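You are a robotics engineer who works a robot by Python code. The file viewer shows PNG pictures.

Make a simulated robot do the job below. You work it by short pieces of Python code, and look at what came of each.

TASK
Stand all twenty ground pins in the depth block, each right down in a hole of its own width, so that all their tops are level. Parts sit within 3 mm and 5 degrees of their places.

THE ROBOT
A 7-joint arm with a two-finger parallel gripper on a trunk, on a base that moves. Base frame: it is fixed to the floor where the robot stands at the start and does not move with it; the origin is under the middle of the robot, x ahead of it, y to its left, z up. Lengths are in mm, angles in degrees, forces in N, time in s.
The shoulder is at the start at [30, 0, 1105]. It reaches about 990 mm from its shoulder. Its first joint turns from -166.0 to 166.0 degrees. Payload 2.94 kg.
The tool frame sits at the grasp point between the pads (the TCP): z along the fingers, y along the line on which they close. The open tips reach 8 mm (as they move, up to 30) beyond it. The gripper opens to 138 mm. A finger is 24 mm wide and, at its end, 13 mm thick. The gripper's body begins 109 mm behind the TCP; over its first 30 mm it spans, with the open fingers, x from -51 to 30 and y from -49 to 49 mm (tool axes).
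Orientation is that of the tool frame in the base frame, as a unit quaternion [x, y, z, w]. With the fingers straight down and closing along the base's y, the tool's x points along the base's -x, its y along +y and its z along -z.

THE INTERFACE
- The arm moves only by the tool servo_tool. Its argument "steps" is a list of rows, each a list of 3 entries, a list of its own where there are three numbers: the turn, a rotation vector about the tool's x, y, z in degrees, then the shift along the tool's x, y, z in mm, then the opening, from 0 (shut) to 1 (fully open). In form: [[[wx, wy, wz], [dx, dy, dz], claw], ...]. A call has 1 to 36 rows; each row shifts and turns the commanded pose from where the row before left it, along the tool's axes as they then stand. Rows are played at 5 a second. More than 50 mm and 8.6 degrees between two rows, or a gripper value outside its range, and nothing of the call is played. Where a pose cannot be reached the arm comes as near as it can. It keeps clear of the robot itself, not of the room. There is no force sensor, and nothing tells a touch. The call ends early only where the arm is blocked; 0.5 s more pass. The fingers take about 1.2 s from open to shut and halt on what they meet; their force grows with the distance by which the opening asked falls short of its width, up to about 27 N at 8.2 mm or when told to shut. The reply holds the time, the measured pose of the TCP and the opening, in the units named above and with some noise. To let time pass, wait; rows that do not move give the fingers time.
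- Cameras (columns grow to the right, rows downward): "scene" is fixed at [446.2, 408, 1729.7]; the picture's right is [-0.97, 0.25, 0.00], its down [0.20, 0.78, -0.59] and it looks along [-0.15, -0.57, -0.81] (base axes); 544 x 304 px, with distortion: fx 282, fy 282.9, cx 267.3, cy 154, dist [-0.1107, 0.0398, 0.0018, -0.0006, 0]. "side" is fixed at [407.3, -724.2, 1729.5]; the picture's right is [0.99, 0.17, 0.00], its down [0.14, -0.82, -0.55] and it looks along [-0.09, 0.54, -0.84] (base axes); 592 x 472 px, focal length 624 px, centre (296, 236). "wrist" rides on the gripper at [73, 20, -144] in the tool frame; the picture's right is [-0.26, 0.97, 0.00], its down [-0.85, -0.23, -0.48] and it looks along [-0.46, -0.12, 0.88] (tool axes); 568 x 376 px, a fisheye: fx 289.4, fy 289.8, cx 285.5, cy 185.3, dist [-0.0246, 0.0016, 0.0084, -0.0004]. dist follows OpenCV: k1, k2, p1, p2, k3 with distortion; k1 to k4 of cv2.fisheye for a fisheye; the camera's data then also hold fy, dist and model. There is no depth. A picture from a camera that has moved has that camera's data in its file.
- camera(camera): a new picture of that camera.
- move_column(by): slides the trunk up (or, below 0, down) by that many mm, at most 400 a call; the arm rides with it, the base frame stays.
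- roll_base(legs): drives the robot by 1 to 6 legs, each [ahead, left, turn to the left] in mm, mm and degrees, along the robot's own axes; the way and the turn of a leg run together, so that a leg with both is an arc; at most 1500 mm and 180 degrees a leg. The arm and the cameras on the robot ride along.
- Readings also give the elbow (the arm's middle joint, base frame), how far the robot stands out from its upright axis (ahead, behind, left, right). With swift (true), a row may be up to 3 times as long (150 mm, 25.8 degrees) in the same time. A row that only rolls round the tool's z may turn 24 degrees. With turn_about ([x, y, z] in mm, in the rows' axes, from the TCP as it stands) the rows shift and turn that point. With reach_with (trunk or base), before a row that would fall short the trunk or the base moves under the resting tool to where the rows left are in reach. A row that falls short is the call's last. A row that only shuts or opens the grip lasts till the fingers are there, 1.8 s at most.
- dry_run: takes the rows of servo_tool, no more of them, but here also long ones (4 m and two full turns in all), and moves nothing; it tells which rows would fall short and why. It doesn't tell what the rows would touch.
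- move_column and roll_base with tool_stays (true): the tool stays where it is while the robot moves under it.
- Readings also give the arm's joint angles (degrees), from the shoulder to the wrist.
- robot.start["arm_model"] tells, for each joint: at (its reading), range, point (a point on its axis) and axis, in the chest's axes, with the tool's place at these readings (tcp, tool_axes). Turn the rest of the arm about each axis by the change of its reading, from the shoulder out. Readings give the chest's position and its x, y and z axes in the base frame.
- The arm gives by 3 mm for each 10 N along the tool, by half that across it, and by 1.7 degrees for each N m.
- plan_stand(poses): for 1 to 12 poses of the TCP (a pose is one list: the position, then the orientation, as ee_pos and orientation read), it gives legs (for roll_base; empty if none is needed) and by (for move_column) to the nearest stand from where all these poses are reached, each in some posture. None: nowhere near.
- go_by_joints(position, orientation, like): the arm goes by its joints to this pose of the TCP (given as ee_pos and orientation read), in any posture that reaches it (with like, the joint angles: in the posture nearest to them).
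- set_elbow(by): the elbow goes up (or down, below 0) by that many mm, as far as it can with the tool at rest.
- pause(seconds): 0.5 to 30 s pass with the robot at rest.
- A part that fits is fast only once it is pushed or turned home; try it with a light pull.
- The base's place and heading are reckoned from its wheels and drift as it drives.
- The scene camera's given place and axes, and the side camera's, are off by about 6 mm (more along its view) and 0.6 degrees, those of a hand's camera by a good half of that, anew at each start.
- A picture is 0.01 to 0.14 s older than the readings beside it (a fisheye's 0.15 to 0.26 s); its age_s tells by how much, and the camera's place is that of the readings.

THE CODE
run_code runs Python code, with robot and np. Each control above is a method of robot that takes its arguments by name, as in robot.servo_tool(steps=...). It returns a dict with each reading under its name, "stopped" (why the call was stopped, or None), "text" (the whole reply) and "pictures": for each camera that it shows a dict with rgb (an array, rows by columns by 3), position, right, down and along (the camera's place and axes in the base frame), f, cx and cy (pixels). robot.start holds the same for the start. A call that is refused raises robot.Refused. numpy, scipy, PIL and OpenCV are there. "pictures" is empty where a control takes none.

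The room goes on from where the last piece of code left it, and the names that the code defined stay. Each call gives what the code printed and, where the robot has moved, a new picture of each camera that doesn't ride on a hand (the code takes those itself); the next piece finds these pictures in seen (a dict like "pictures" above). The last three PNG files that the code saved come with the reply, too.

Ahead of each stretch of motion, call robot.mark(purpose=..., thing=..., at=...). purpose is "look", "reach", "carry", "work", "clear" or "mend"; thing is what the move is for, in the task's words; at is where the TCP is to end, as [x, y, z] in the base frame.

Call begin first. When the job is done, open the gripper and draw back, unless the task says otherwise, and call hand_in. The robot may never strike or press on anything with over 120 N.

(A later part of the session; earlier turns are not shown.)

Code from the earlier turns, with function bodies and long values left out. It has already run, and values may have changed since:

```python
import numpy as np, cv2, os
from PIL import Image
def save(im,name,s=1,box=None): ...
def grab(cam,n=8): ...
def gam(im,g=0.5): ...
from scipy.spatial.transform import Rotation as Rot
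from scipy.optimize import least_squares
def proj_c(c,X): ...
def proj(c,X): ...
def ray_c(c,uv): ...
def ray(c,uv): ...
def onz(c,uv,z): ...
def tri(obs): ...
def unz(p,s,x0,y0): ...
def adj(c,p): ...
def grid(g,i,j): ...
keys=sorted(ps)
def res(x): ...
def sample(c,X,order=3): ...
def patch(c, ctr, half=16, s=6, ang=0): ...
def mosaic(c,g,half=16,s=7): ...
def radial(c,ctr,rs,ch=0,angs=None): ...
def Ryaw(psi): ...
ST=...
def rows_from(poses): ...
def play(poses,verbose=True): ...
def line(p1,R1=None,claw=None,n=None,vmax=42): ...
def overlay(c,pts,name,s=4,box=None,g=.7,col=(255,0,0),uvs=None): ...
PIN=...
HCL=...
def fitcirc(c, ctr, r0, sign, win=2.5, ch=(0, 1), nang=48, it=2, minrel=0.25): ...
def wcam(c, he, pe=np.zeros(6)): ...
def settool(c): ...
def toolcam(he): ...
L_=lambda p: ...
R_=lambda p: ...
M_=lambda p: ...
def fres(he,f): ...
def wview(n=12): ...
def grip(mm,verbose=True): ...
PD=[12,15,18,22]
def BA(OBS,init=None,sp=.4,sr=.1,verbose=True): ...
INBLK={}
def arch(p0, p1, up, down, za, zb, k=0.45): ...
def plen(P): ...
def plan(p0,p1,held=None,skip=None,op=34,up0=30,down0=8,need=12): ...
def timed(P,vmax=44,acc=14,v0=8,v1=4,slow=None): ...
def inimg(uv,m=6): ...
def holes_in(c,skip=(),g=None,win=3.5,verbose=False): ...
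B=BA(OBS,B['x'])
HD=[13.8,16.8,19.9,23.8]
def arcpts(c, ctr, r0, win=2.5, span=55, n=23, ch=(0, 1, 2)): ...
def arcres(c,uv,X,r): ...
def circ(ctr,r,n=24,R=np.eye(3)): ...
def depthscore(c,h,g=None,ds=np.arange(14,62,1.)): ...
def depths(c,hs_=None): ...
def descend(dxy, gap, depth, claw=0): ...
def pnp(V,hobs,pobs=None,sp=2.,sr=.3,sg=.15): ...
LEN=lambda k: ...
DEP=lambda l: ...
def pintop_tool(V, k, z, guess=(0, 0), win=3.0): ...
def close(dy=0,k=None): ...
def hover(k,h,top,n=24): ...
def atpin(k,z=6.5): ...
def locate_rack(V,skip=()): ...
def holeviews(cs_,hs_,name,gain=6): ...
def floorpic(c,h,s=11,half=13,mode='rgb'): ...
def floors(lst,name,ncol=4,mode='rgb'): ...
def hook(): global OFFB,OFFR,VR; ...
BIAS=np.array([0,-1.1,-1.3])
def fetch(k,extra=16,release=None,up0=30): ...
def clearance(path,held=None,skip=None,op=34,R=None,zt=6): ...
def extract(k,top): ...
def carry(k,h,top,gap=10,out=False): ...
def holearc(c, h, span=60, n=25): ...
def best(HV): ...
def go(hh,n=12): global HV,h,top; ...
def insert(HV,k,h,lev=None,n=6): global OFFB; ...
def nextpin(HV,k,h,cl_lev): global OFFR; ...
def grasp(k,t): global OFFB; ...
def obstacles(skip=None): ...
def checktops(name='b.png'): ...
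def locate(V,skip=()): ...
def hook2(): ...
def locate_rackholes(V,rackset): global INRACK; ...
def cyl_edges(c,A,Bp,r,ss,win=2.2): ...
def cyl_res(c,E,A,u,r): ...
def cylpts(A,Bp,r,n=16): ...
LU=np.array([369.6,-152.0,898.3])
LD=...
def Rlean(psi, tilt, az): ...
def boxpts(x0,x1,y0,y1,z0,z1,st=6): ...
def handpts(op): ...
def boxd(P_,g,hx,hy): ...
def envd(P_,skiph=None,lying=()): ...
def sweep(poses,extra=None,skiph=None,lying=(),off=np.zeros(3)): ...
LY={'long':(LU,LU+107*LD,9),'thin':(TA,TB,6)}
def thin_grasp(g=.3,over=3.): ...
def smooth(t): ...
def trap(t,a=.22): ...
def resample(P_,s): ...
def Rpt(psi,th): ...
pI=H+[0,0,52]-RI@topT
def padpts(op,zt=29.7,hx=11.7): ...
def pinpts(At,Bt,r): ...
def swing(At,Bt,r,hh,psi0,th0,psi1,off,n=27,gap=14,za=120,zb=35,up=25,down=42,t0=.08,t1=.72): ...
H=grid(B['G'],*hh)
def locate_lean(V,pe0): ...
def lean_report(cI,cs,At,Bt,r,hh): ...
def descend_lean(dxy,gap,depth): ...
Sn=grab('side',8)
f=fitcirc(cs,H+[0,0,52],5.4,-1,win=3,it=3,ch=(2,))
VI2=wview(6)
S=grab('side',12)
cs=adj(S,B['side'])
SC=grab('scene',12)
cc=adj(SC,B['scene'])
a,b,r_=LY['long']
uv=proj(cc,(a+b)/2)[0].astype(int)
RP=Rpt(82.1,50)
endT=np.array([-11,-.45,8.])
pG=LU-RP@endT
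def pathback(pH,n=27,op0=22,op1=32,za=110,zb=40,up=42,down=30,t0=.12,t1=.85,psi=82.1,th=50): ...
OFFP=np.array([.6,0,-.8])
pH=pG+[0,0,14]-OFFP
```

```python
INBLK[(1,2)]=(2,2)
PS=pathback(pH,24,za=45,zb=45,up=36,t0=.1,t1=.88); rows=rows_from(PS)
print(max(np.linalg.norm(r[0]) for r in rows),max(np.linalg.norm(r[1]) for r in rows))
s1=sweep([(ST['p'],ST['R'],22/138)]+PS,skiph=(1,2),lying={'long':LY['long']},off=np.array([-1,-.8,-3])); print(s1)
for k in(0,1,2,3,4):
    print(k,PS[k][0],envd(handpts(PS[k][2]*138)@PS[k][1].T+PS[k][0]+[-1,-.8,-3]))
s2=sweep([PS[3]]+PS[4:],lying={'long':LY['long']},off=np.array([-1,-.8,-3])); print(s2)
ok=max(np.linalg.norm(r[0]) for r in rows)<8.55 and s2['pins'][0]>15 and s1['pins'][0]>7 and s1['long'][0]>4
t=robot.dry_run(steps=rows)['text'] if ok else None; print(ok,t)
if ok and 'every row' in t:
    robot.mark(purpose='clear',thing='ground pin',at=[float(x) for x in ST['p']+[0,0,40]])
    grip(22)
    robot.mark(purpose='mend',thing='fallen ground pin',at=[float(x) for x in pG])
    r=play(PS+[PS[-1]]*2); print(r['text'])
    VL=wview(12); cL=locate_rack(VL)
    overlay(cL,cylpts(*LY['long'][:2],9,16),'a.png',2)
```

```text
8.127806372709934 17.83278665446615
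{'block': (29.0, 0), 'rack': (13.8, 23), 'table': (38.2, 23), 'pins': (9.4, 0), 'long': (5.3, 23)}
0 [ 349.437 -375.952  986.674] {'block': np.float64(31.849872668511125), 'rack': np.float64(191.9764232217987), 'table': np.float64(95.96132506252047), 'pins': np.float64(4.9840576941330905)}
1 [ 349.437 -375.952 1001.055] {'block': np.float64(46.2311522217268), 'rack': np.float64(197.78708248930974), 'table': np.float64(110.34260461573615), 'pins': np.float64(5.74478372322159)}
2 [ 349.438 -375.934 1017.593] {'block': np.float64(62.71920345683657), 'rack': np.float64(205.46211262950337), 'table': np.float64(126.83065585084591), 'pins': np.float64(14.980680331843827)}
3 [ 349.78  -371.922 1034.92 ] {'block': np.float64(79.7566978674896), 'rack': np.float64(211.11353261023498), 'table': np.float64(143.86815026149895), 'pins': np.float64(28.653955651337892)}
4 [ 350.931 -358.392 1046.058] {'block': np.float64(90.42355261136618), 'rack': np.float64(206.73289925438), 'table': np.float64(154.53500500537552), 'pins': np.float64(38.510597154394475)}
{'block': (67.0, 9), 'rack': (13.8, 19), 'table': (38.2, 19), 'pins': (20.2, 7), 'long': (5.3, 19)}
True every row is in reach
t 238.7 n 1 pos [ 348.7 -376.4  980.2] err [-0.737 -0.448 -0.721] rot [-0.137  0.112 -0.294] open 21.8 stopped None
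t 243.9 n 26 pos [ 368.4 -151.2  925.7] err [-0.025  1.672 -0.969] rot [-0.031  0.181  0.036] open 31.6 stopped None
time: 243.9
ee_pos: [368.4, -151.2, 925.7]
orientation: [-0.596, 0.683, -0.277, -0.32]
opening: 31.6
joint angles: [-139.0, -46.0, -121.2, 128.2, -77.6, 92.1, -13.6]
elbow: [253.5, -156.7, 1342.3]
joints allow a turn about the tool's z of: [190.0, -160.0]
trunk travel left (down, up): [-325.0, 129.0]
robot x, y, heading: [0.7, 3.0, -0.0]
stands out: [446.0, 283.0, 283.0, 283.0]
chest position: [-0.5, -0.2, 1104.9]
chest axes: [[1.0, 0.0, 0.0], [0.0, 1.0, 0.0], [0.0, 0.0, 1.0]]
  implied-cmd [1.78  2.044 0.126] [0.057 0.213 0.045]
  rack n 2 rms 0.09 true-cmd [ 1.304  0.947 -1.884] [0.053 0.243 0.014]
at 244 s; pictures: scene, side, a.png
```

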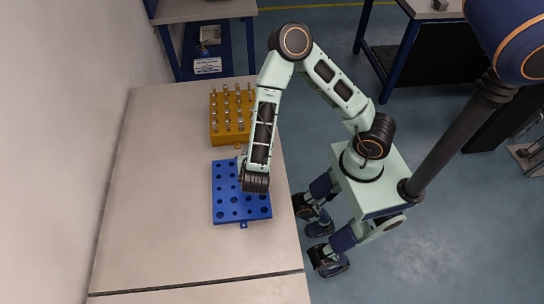

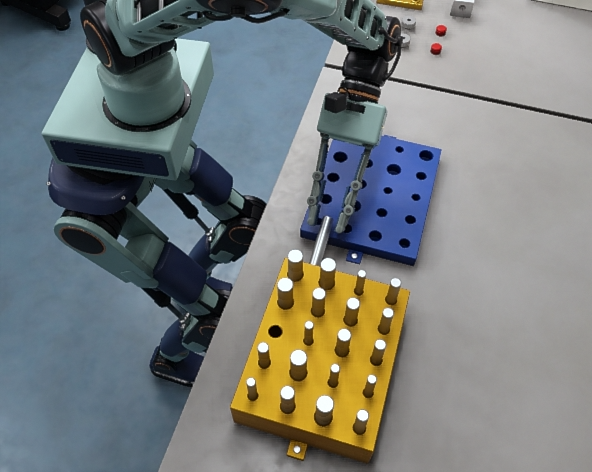

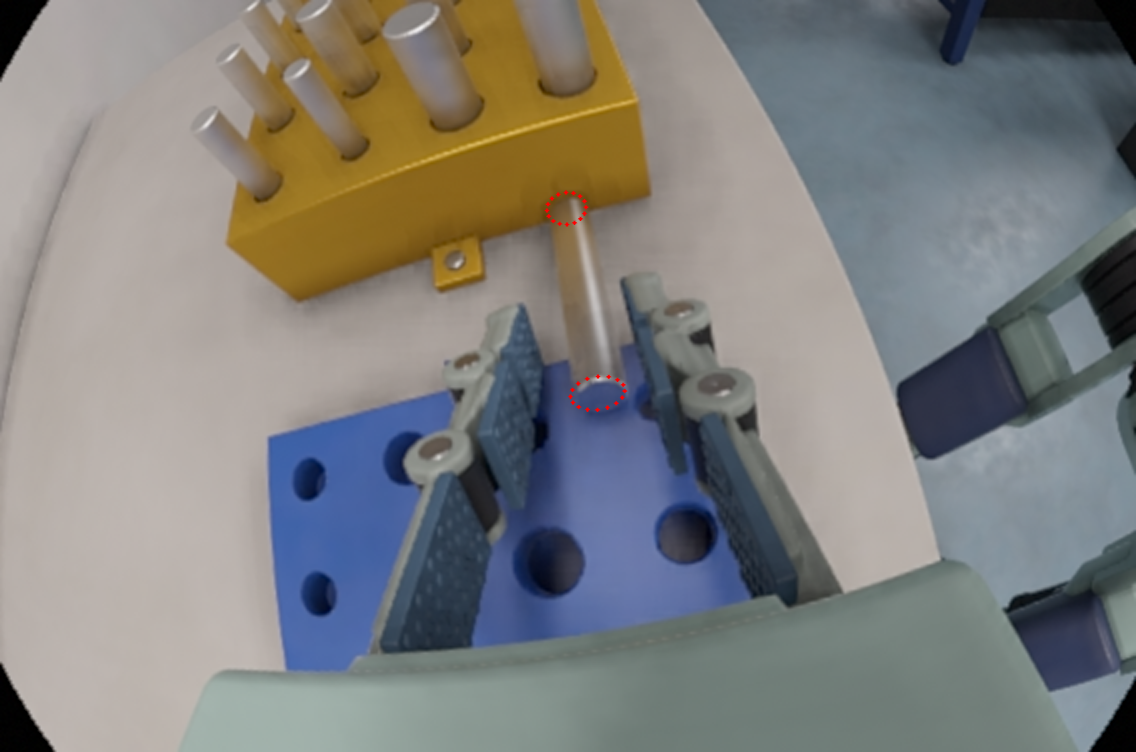

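```python
def locate_rack2(V,vmax=300):
    c=wcam(V,B['he'],np.r_[-.5,-1,-2,0,0,0])
    for it,win in enumerate((3,1.6,1.4)):
        obs=[];nm=[]
        for q in keys:
            X=grid(B['GR'],*q); uv=proj(c,X)[0]
            if not inimg(uv,14) or uv[1]>vmax: continue
            f=fitcirc(c,X,PD[PIN[q][0]]/2+1,1,win=win,it=3,ch=(2,))
            if f and f['frac']>.75 and abs(2*f['r']-PD[PIN[q][0]]-2)<1.6: obs.append((X,f['uv'])); nm.append(q)
        c=pnp(V,{},obs,sg=.3,sp=1.5,sr=.15)
    print('  rack',nm,'rms',round(c['rms'],2),'true-cmd',c['tp']-V['cmd'],np.degrees(Rot.from_matrix(c['tR']@V['cmdR'].T).as_rotvec()))
    return c
cL=locate_rack2(VL,310)
S=grab('side',12); cs=adj(S,B['side'])
pp=padpts(32)@cL['tR'].T+cL['tp']
overlay(cs,np.vstack([pp,cylpts(*LY['long'][:2],9,12)]),'b.png',12,(295,190,365,265))
def boxedges(G,hx,hy,z0,n=25):
    a=np.radians(G[3]); Rz=np.array([[np.cos(a),-np.sin(a),0],[np.sin(a),np.cos(a),0],[0,0,1]]); o=[]
    for s in(-1,1):
        o+=[[x,s*hy,0] for x in np.linspace(-hx,hx,n)]+[[s*hx,y,0] for y in np.linspace(-hy,hy,n)]
    return np.array(o)@Rz.T+G[:3]
pts=np.vstack([cylpts(*LY['long'][:2],9,16),boxedges(B['G'],96,120,0),boxedges(B['GR'],96,120,0)]+[circ(grid(B['GR'],*q),PD[PIN[q][0]]/2+1,12) for q in keys if q[1]<2])
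overlay(cL,pts,'a.png',4,(110,20,390,320))
# pin flanks in hand camera
a,b=LY['long'][:2]
E=cyl_edges(cL,a,b,9,np.linspace(.05,.9,18),win=2.5)
nrm=np.cross(LD,[0,0,1]); nrm/=np.linalg.norm(nrm)
def g(q): a_=a+nrm*q[0]; b_=b+nrm*q[1]; return cyl_res(cL,E,a_,(b_-a_)/np.linalg.norm(b_-a_),q[2])
s=least_squares(g,[0,0,9],loss='cauchy',f_scale=.3); print(nrm,s.x,np.std(s.fun))
print('pin in tool',cL['tR'].T@(a+nrm*s.x[0]-cL['tp']),cL['tR'].T@(b+nrm*s.x[1]-cL['tp']))
```

```text
rack [(0, 1), (1, 1), (3, 0), (3, 1)] rms 0.04 true-cmd [ 1.324  0.902 -2.129] [0.042 0.248 0.001]
[-0.991  0.137  0.   ] [-0.491 -0.544  7.318] 0.7782936808878474
pin in tool [-20.065  -0.462  16.907] [ 20.55   -0.657 115.899]
at 244 s; pictures: b.png, a.png
```

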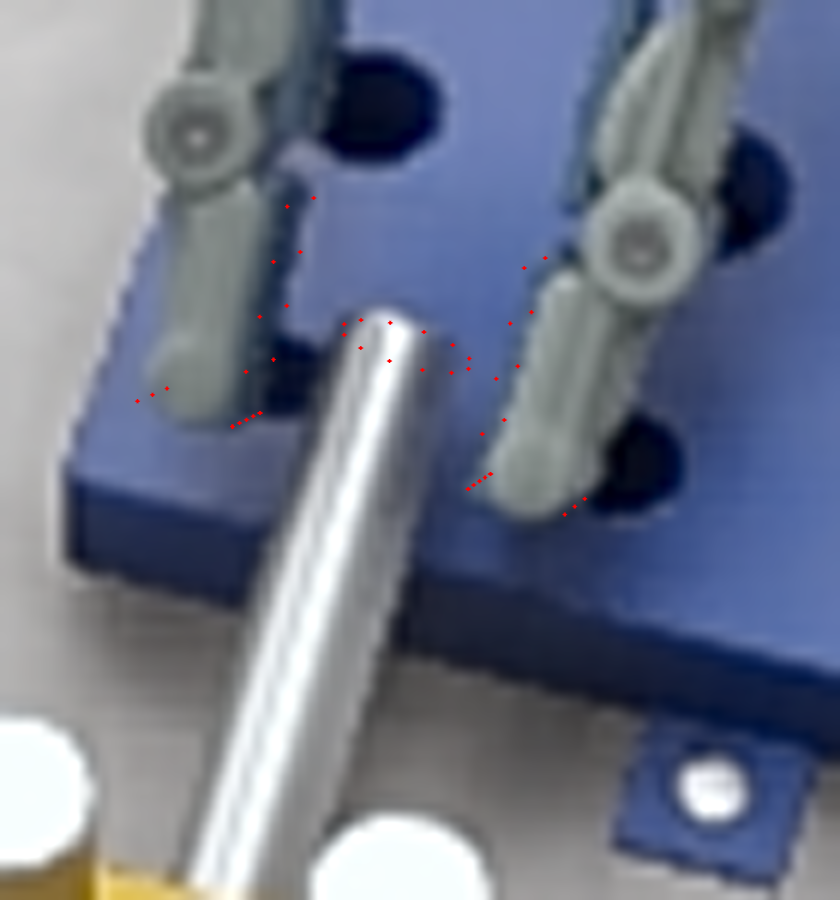

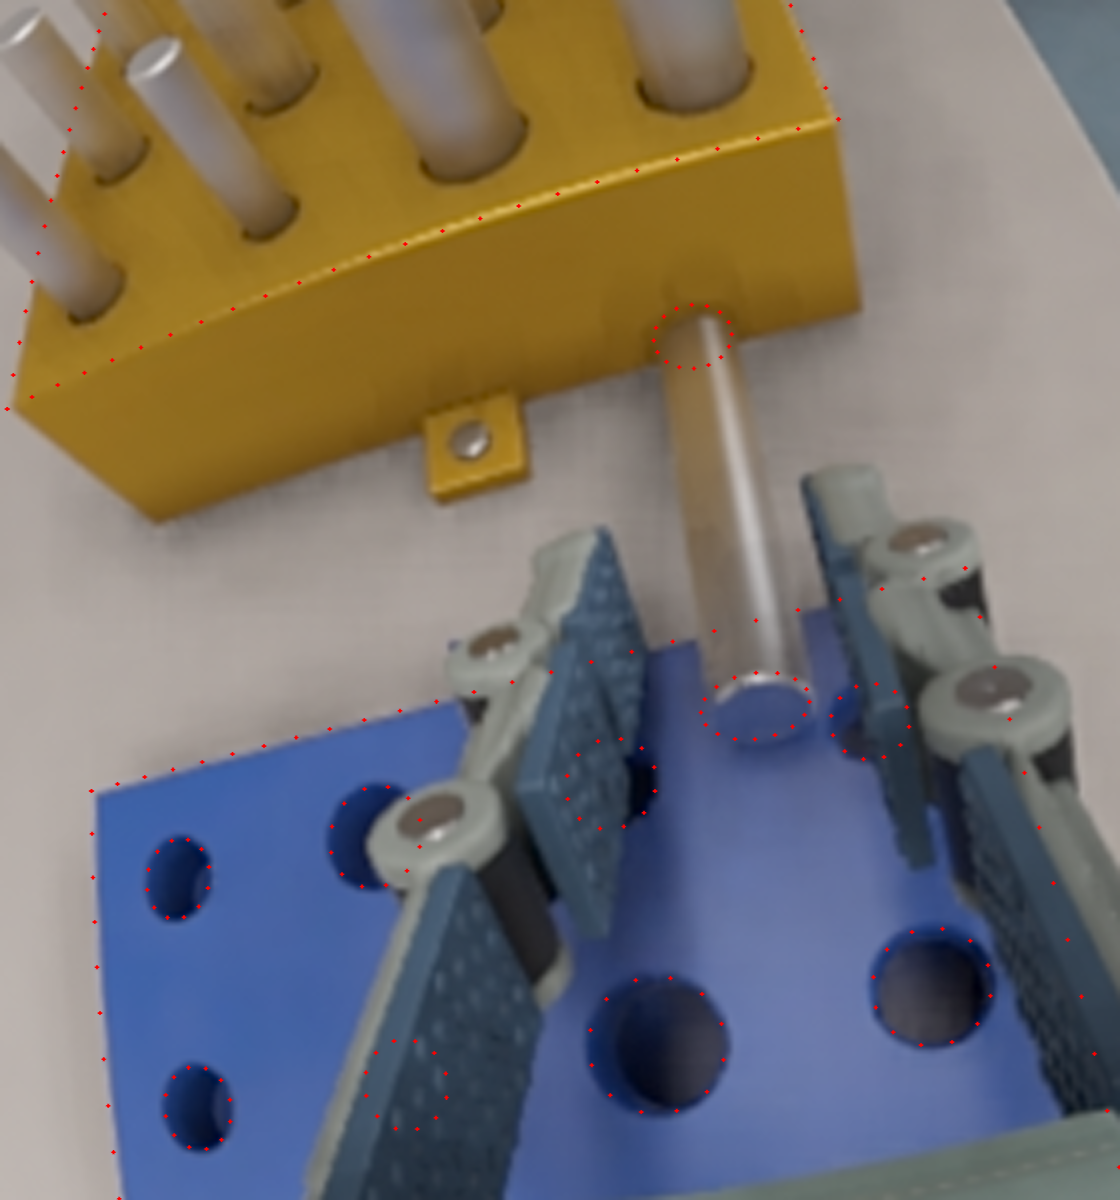

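```python
OFFL=cL['tp']-VL['cmd']; LY['long']=(a+nrm*s.x[0],b+nrm*s.x[1],9)
pG2=LY['long'][0]-cL['tR']@endT; print(pG2,pG2-OFFL-ST['p'],envd(handpts(32)@cL['tR'].T+pG2))
r=play(line(pG2-OFFL,n=3)+[(pG2-OFFL,ST['R'],ST['claw'])])
VL2=wview(12); cL2=locate_rack2(VL2,310)
print(envd(handpts(32)@cL2['tR'].T+cL2['tp'])); a,b=LY['long'][:2]
print('pin in tool',cL2['tR'].T@(a-cL2['tp']),cL2['tR'].T@(b-cL2['tp']))
overlay(cL2,np.vstack([cylpts(a,b,9,16),boxedges(B['GR'],96,120,0)]),'a.png',4,(160,20,390,290))
```

```text
[ 369.57  -152.949  911.871] [ -0.179  -0.979 -12.669] {'block': np.float64(70.75369221874396), 'rack': np.float64(1.8542097383258351), 'table': np.float64(26.265513212192445), 'pins': np.float64(83.57200521582502)}
t 244.8 n 4 pos [ 367.5 -153.4  913.2] err [-0.745  0.451 -0.799] rot [-0.141  0.149  0.14 ] open 31.6 stopped None
  implied-cmd [0.636 1.718 0.203] [0.053 0.192 0.067]
  rack [(0, 1), (1, 1), (2, 0), (3, 0), (3, 1)] rms 0.06 true-cmd [0.154 0.838 0.001] [0.046 0.188 0.009]
{'block': np.float64(70.54767830234917), 'rack': np.float64(4.010696128577592), 'table': np.float64(28.421999602444203), 'pins': np.float64(83.39137687087337)}
pin in tool [-12.771  -1.593   9.199] [ 27.865  -1.741 108.182]
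at 245 s; pictures: scene, side, a.png
```

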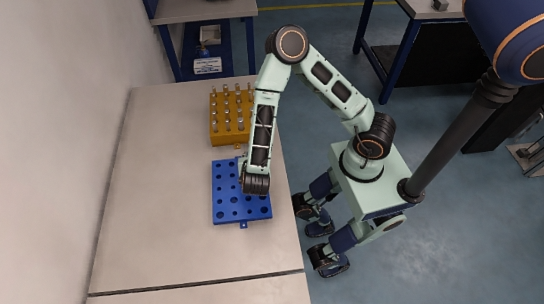

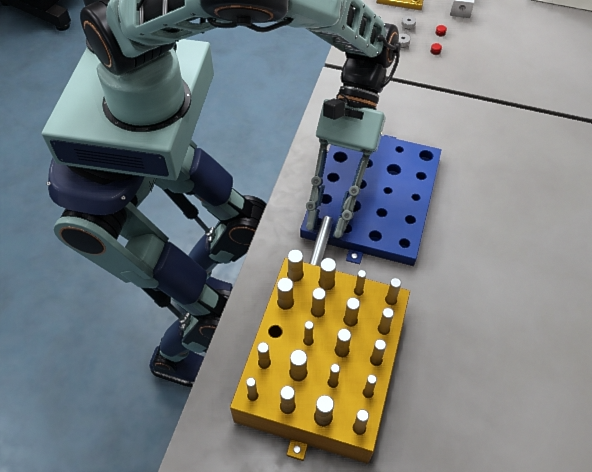

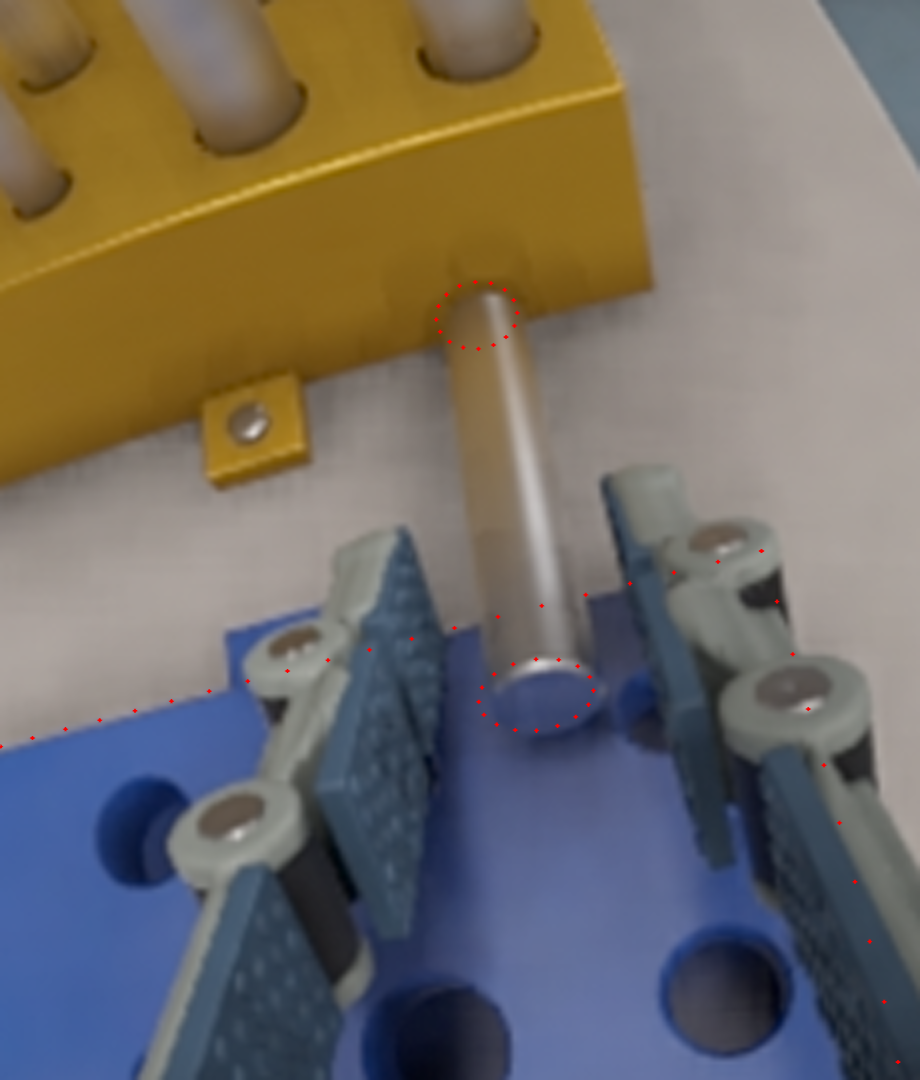

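```python
p1=ST['p']+[.4,0,-2.3]
r=play([(p1,ST['R'],26/138),(p1,ST['R'],0),(p1,ST['R'],0)])
VL3=wview(12); cL3=locate_rack2(VL3,310)
print(envd(handpts(18)@cL3['tR'].T+cL3['tp'])); a,b=LY['long'][:2]
print('pin in tool',cL3['tR'].T@(a-cL3['tp']),cL3['tR'].T@(b-cL3['tp']))
overlay(cL3,np.vstack([cylpts(a,b,9,16),boxedges(B['GR'],96,120,0)]),'a.png',5,(200,50,370,260))
S=grab('side',12); cs=adj(S,B['side'])
pp=padpts(18)@cL3['tR'].T+cL3['tp']
overlay(cs,np.vstack([pp,cylpts(*LY['long'][:2],9,12)]),'b.png',12,(295,190,365,265))
```

```text
t 246.1 n 3 pos [ 367.8 -153.6  911.8] err [-0.845  0.251  0.101] rot [ 0.001  0.071 -0.011] open 17.7 stopped None
  implied-cmd [0.136 0.928 0.15 ] [ 0.024  0.119 -0.014]
  rack [(2, 0), (3, 0), (3, 1)] rms 0.08 true-cmd [ 0.492  0.185 -1.182] [ 0.016  0.149 -0.016]
{'block': np.float64(70.05177384305392), 'rack': np.float64(0.5736293910098311), 'table': np.float64(24.98493286487644), 'pins': np.float64(83.27514570594391)}
pin in tool [-10.459  -0.751   6.538] [ 30.134  -0.918 105.539]
at 246 s; pictures: scene, side, a.png, b.png
```

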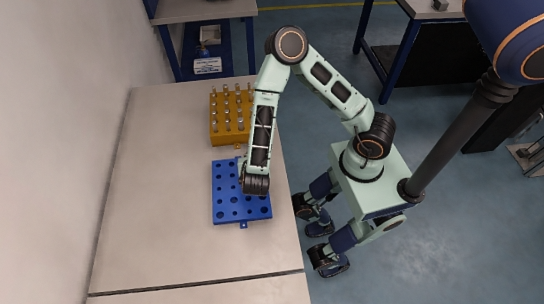

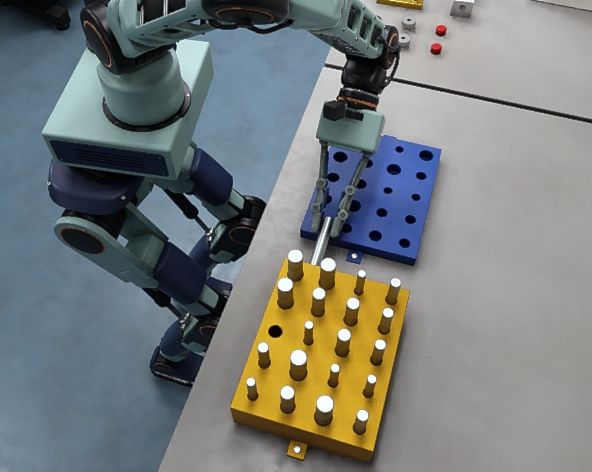

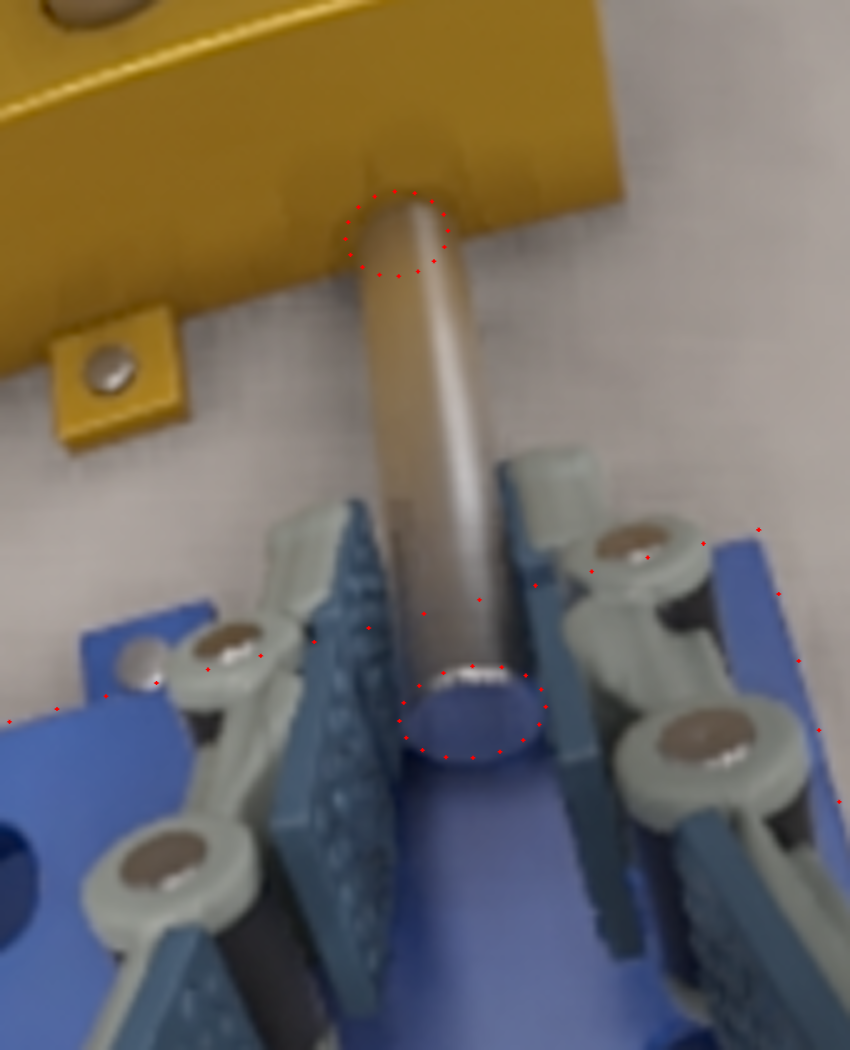

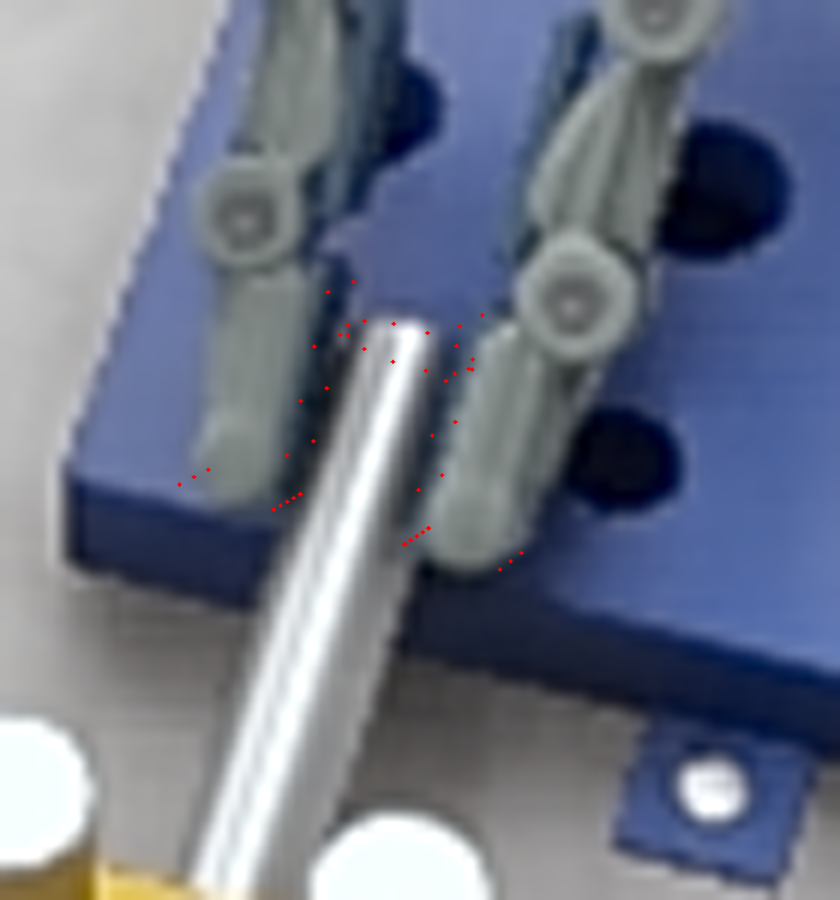

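```python
At=np.array([-11,-.45,6.5]); dT=np.array([.379,0,.925]); dT/=np.linalg.norm(dT); Bt=At+107*dT
H=grid(B['G'],0,2); th1=-np.degrees(np.arctan2(dT[0],dT[2])); print(th1,PD[HCL[(0,1)]],PD[HCL[(0,3)]],PD[HCL[(1,2)]],HD[HCL[(0,2)]])
for psi in(-30,-20,-7,0,10,20,30,40,60,82):
    R1=Rpt(psi,th1); p=H+[0,0,51.5]-R1@At
    print(psi,[round(float(envd(handpts(op)@R1.T+p)['pins']),1) for op in(18,27)],round(float(envd(handpts(27)@R1.T+p)['block']),1))
OFFI=np.array([-.3,-.8,-2.])
PS,_=swing(At,Bt,9,(0,2),82.1,50,0,OFFI,n=28,za=190,zb=45,up=25,down=45,t0=.08,t1=.72)
rows=rows_from(PS); print(max(np.linalg.norm(r[0]) for r in rows),max(np.linalg.norm(r[1]) for r in rows))
print(sweep([None]+PS),sweep([None]+PS,extra=pinpts(At,Bt,9)))
for q,Q,_ in PS: print(np.round(q),np.round(q+Q@Bt),round(np.degrees(np.arccos(-(Q@dT)[2]))),{k:round(float(v),1) for k,v in envd(pinpts(At,Bt,9)@Q.T+q).items()})
```

```text
-22.280371035662373 15 22 12 19.9
-30 [1.8, -0.1] 21.0
-20 [5.4, 2.2] 21.0
-7 [8.9, 5.2] 21.0
0 [9.8, 6.5] 21.0
10 [7.8, 3.7] 21.0
20 [4.3, -0.1] 21.0
30 [0.2, -2.2] 21.0
40 [1.5, 1.8] 21.0
60 [10.4, 9.1] 21.0
82 [13.8, 10.3] 21.0
7.628635748008212 20.948962742735265
{'block': (69.8, 0), 'rack': (4.3, 0), 'table': (28.7, 0), 'pins': (45.6, 27)} {'block': (-1.8, 1), 'rack': (5.1, 0), 'table': (3.5, 0), 'pins': (13.9, 0)}
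[ 369. -154.  917.] [ 355. -253.  871.] 72 {'block': -1.8, 'rack': 6.9, 'table': 5.9, 'pins': 13.9}
[ 369. -154.  929.] [ 355. -253.  884.] 72 {'block': -1.8, 'rack': 17.3, 'table': 18.0, 'pins': 13.9}
[ 369. -154.  943.] [ 355. -252.  897.] 72 {'block': -1.6, 'rack': 31.1, 'table': 31.8, 'pins': 13.9}
[ 369. -154.  963.] [ 351. -251.  914.] 70 {'block': -0.4, 'rack': 48.2, 'table': 48.4, 'pins': 14.1}
[ 368. -155.  982.] [ 346. -248.  928.] 67 {'block': 6.1, 'rack': 63.9, 'table': 62.8, 'pins': 14.4}
[ 368. -157. 1002.] [ 338. -243.  941.] 62 {'block': 16.9, 'rack': 77.6, 'table': 75.8, 'pins': 17.0}
[ 367. -160. 1023.] [ 332. -238.  954.] 57 {'block': 30.4, 'rack': 89.0, 'table': 89.2, 'pins': 20.8}
[ 366. -165. 1044.] [ 326. -233.  967.] 52 {'block': 44.5, 'rack': 97.8, 'table': 102.9, 'pins': 25.8}
[ 364. -171. 1064.] [ 322. -229.  980.] 47 {'block': 58.5, 'rack': 107.4, 'table': 116.8, 'pins': 31.1}
[ 362. -179. 1083.] [ 319. -227.  993.] 42 {'block': 71.6, 'rack': 118.7, 'table': 130.5, 'pins': 38.0}
[ 359. -190. 1100.] [ 318. -228. 1006.] 37 {'block': 83.1, 'rack': 130.6, 'table': 143.2, 'pins': 44.9}
[ 355. -205. 1115.] [ 317. -233. 1016.] 32 {'block': 92.0, 'rack': 142.3, 'table': 154.0, 'pins': 48.9}
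[ 350. -223. 1125.] [ 318. -242. 1022.] 27 {'block': 97.5, 'rack': 152.4, 'table': 161.1, 'pins': 50.1}
[ 345. -242. 1130.] [ 319. -255. 1024.] 22 {'block': 99.9, 'rack': 160.4, 'table': 164.0, 'pins': 49.3}
[ 340. -262. 1131.] [ 321. -269. 1024.] 17 {'block': 99.8, 'rack': 167.6, 'table': 164.0, 'pins': 47.3}
[ 334. -283. 1132.] [ 325. -285. 1023.] 12 {'block': 100.2, 'rack': 176.9, 'table': 164.3, 'pins': 47.7}
[ 329. -303. 1133.] [ 328. -303. 1023.] 7 {'block': 101.3, 'rack': 188.5, 'table': 165.4, 'pins': 49.3}
[ 324. -323. 1132.] [ 330. -323. 1023.] 3 {'block': 101.4, 'rack': 201.4, 'table': 165.5, 'pins': 48.9}
[ 318. -343. 1128.] [ 329. -343. 1019.] 1 {'block': 98.0, 'rack': 213.6, 'table': 162.1, 'pins': 45.6}
[ 314. -359. 1119.] [ 327. -359. 1010.] 0 {'block': 88.9, 'rack': 220.8, 'table': 153.0, 'pins': 39.9}
[ 312. -367. 1105.] [ 324. -368.  996.] 0 {'block': 75.3, 'rack': 220.6, 'table': 139.4, 'pins': 33.9}
[ 311. -369. 1089.] [ 324. -370.  980.] 0 {'block': 59.2, 'rack': 214.6, 'table': 123.3, 'pins': 28.1}
[ 311. -369. 1076.] [ 324. -370.  967.] 0 {'block': 45.9, 'rack': 208.8, 'table': 110.0, 'pins': 27.3}
[ 311. -369. 1065.] [ 324. -370.  956.] 0 {'block': 34.7, 'rack': 204.4, 'table': 98.8, 'pins': 27.3}
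[ 311. -369. 1055.] [ 324. -370.  947.] 0 {'block': 25.5, 'rack': 201.3, 'table': 89.6, 'pins': 27.3}
[ 311. -369. 1050.] [ 324. -370.  941.] 0 {'block': 20.0, 'rack': 199.6, 'table': 84.1, 'pins': 27.3}
[ 311. -369. 1047.] [ 324. -370.  938.] 0 {'block': 17.4, 'rack': 198.8, 'table': 81.5, 'pins': 27.3}
[ 311. -369. 1046.] [ 324. -370.  937.] 0 {'block': 16.0, 'rack': 198.4, 'table': 80.1, 'pins': 27.3}
at 246 s; pictures: none, as the robot has not moved
```

```python
robot.mark(purpose='carry',thing='ground pin',at=[float(x) for x in PS[-1][0]+[0,0,-68]])
az=np.array([np.cos(np.radians(82.1)),np.sin(np.radians(82.1)),0]); p0=ST['p'].copy(); R_=ST['R']
PL=[(p0+az*a_+[0,0,z_],R_,0) for a_,z_ in((2.5,3),(6,11),(8,20),(8.5,24),(8.5,24))]
r=play(PL)
VL4=wview(12); cL4=locate_rack2(VL4,310)
Aw,Bw=cL4['tp']+cL4['tR']@At,cL4['tp']+cL4['tR']@Bt
overlay(cL4,np.vstack([cylpts(Aw,Bw,9,16),boxedges(B['GR'],96,120,0)]),'a.png',5,(200,50,370,260))
S=grab('side',12); cs=adj(S,B['side'])
overlay(cs,np.vstack([cylpts(Aw,Bw,9,12)]),'b.png',10,(285,185,365,285))
```

```text
t 247.2 n 5 pos [ 369.8 -143.5  936.7] err [-0.014  1.931  1.001] rot [ 0.189  0.171 -0.152] open 17.7 stopped None
  implied-cmd [1.167 1.14  1.579] [0.342 0.179 0.035]
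  rack [(2, 0), (3, 0), (3, 1)] rms 0.06 true-cmd [-0.29   0.836 -4.227] [0.338 0.223 0.018]
at 247 s; pictures: scene, side, a.png, b.png
```

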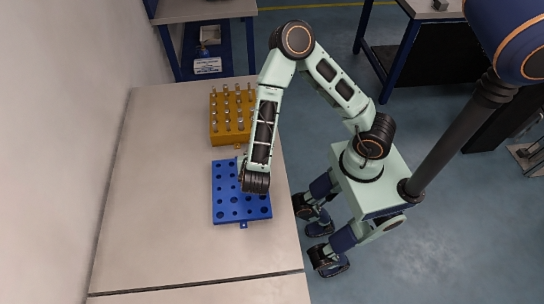

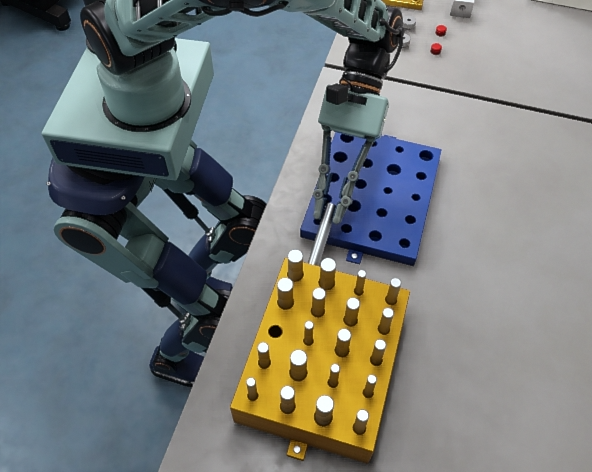

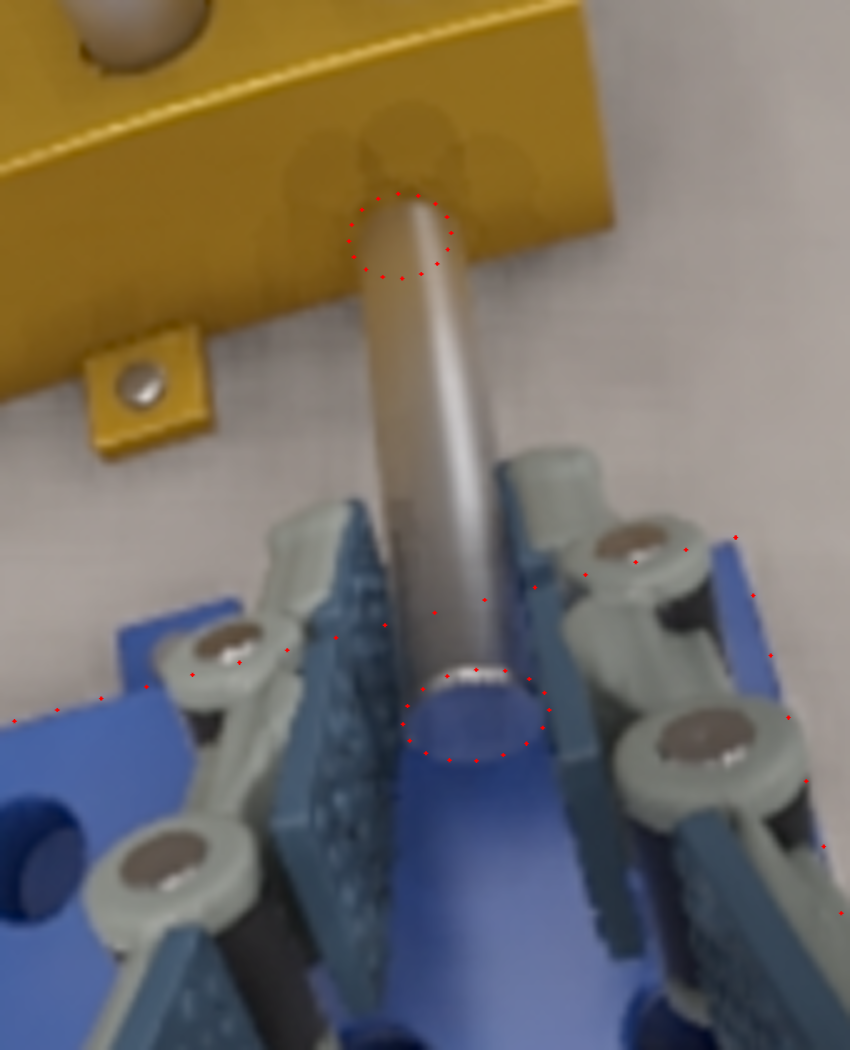

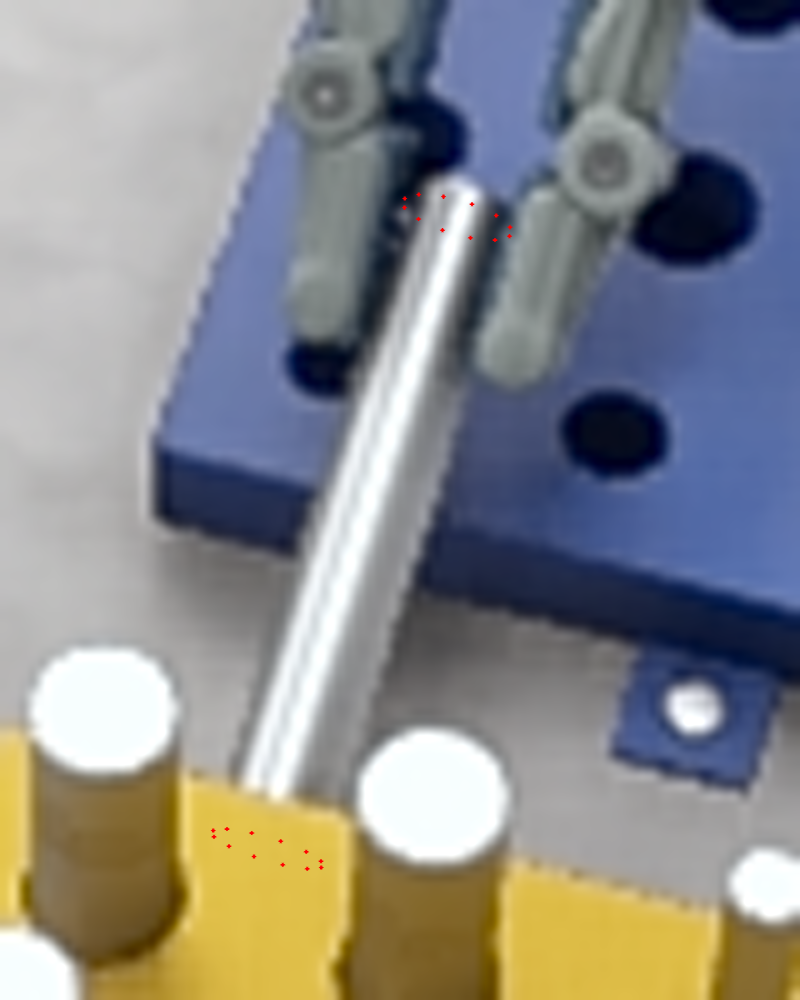

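```python
OFFI=np.array([-.3,-.8,-2.])
PS,_=swing(At,Bt,9,(0,2),82.1,50,0,OFFI,n=27,za=170,zb=30,up=10,down=45,t0=.02,t1=.70)
rows=rows_from(PS); mw=max(np.linalg.norm(r[0]) for r in rows); print(mw,max(np.linalg.norm(r[1]) for r in rows))
s1,s2=sweep([None]+PS),sweep([None]+PS,extra=pinpts(At,Bt,9)); print(s1,s2)
print([(round(float(e['block'])),round(float(e['pins']))) for e in [envd(pinpts(At,Bt,9)@Q.T+q) for q,Q,_ in PS]])
t=robot.dry_run(steps=rows)['text']; print(t)
if mw<8.5 and s2['block'][0]>5 and s2['pins'][0]>15 and s1['pins'][0]>20 and 'every row' in t:
    r=play(PS+[PS[-1]]*2); print(r['text'])
    VI=wview(12); cI=locate_lean(VI,np.r_[BIAS,0,0,0]); S=grab('side',12); cs=adj(S,B['side'])
    Aw,Bw=cI['tp']+cI['tR']@At,cI['tp']+cI['tR']@Bt; print(Aw-H,Bw-H)
    overlay(cI,np.vstack([cylpts(Aw,Bw,9,12),circ(H,10,12)]),'a.png',2)
    overlay(cs,np.vstack([cylpts(Aw,Bw,9,12),circ(H,10,12)]),'b.png',10,(230,265,320,355))
```

```text
7.445878562543082 20.113114441509186
{'block': (78.6, 0), 'rack': (28.1, 0), 'table': (52.6, 0), 'pins': (45.6, 26)} {'block': (6.7, 0), 'rack': (23.5, 0), 'table': (27.3, 0), 'pins': (22.0, 0)}
[(7, 22), (8, 22), (10, 23), (16, 25), (25, 29), (36, 34), (48, 38), (60, 42), (70, 44), (79, 46), (84, 45), (87, 42), (87, 37), (87, 34), (87, 34), (88, 36), (89, 37), (89, 37), (85, 35), (75, 33), (59, 28), (46, 27), (35, 27), (25, 27), (20, 27), (17, 27), (16, 27)]
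every row is in reach
t 253.1 n 29 pos [ 310.7 -369.1 1045.3] err [-0.561  0.269 -0.656] rot [ 0.157  0.02  -0.203] open 17.7 stopped None
time: 253.1
ee_pos: [310.7, -369.1, 1045.3]
orientation: [0.002, 0.981, 0.001, 0.193]
opening: 17.7
joint angles: [-50.9, -44.8, -88.0, 112.2, -36.9, 55.4, -25.6]
elbow: [-105.8, -216.7, 1360.4]
joints allow a turn about the tool's z of: [240.0, -170.0]
trunk travel left (down, up): [-325.0, 129.0]
robot x, y, heading: [0.7, 3.0, -0.0]
stands out: [333.0, 283.0, 283.0, 417.0]
chest position: [-0.4, -0.3, 1104.4]
chest axes: [[1.0, 0.0, -0.0001], [0.0, 1.0, 0.0001], [0.0001, -0.0001, 1.0]]
  implied-cmd [ 2.249 -0.316  1.623] [ 0.002 -0.067 -0.277]
  n 3 [(0, 1), (0, 3), (0, 4)] pe [-2.532 -0.171 -2.008  0.063  0.015 -0.063] rms 0.45002683515547276 true-cmd [-0.283 -0.487 -0.385] [ 0.065 -0.051 -0.34 ]
[  0.016   0.24  122.626] [ 0.112  0.362 15.626]
at 253 s; pictures: scene, side, a.png, b.png
```

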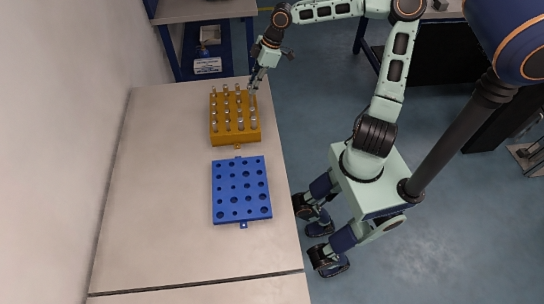

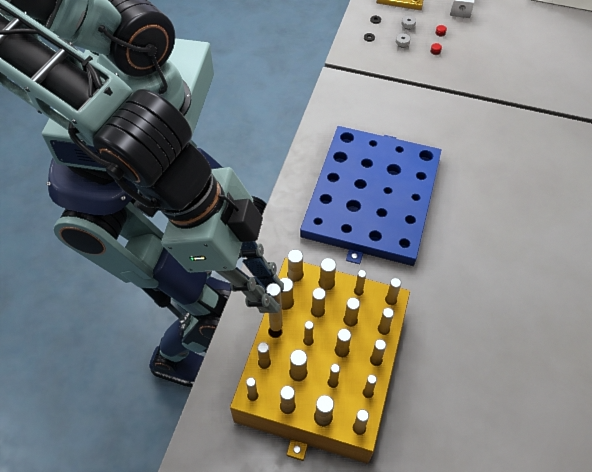

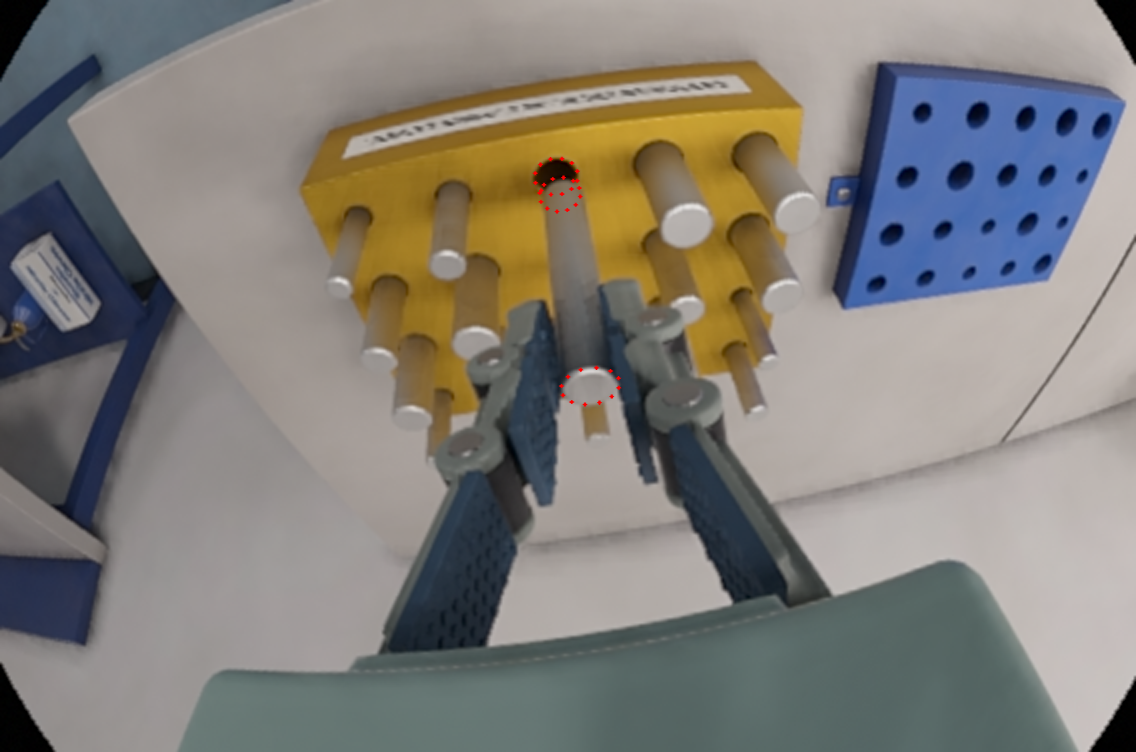

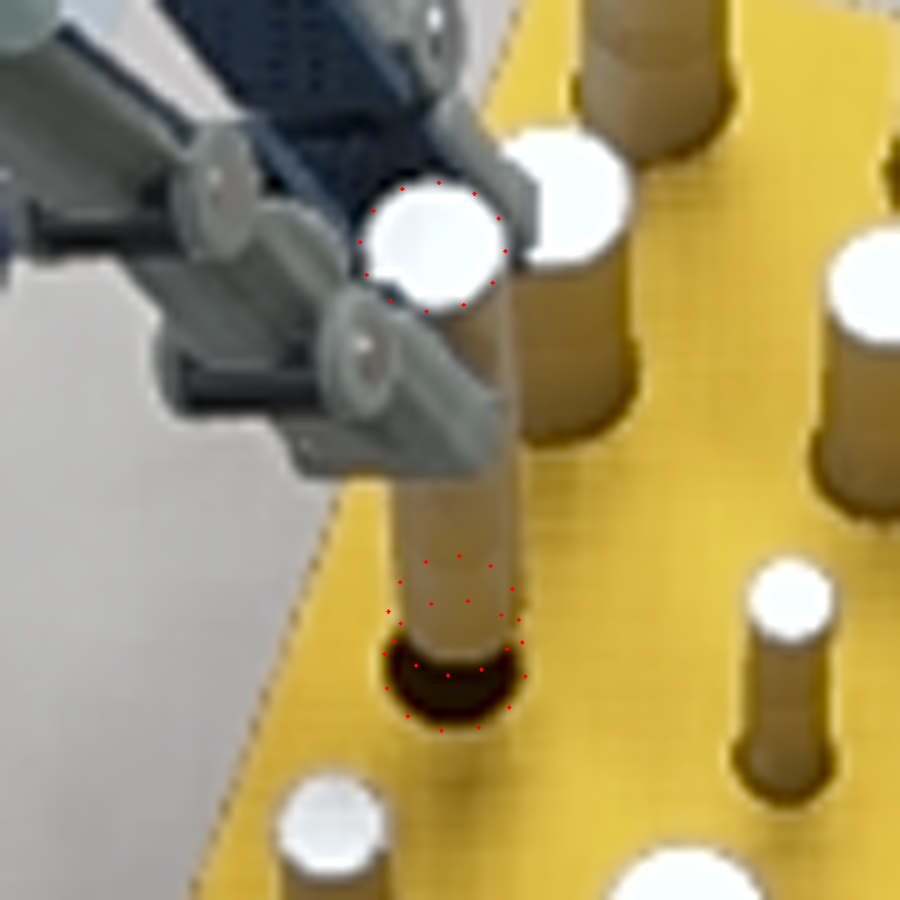

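```python
out=lean_report(cI,cs,At,Bt,9,(0,2))
```

```text
model top [  0.016   0.24  122.626] bottom [ 0.112  0.362 15.626]
side top (array([  0.191,   0.526, 122.626]), np.float64(8.44980977432839), np.float64(0.8958333333333334))
side bottom [ 0.678  1.709 16.426] 0.15701787794921288 side hole (array([-0.192,  0.299,  0.   ]), np.float64(0.11469088541554548))
hand flanks [-0.094  1.084  8.919] bottom [ 0.112  1.447 15.626]
at 253 s; pictures: a.png, b.png
```

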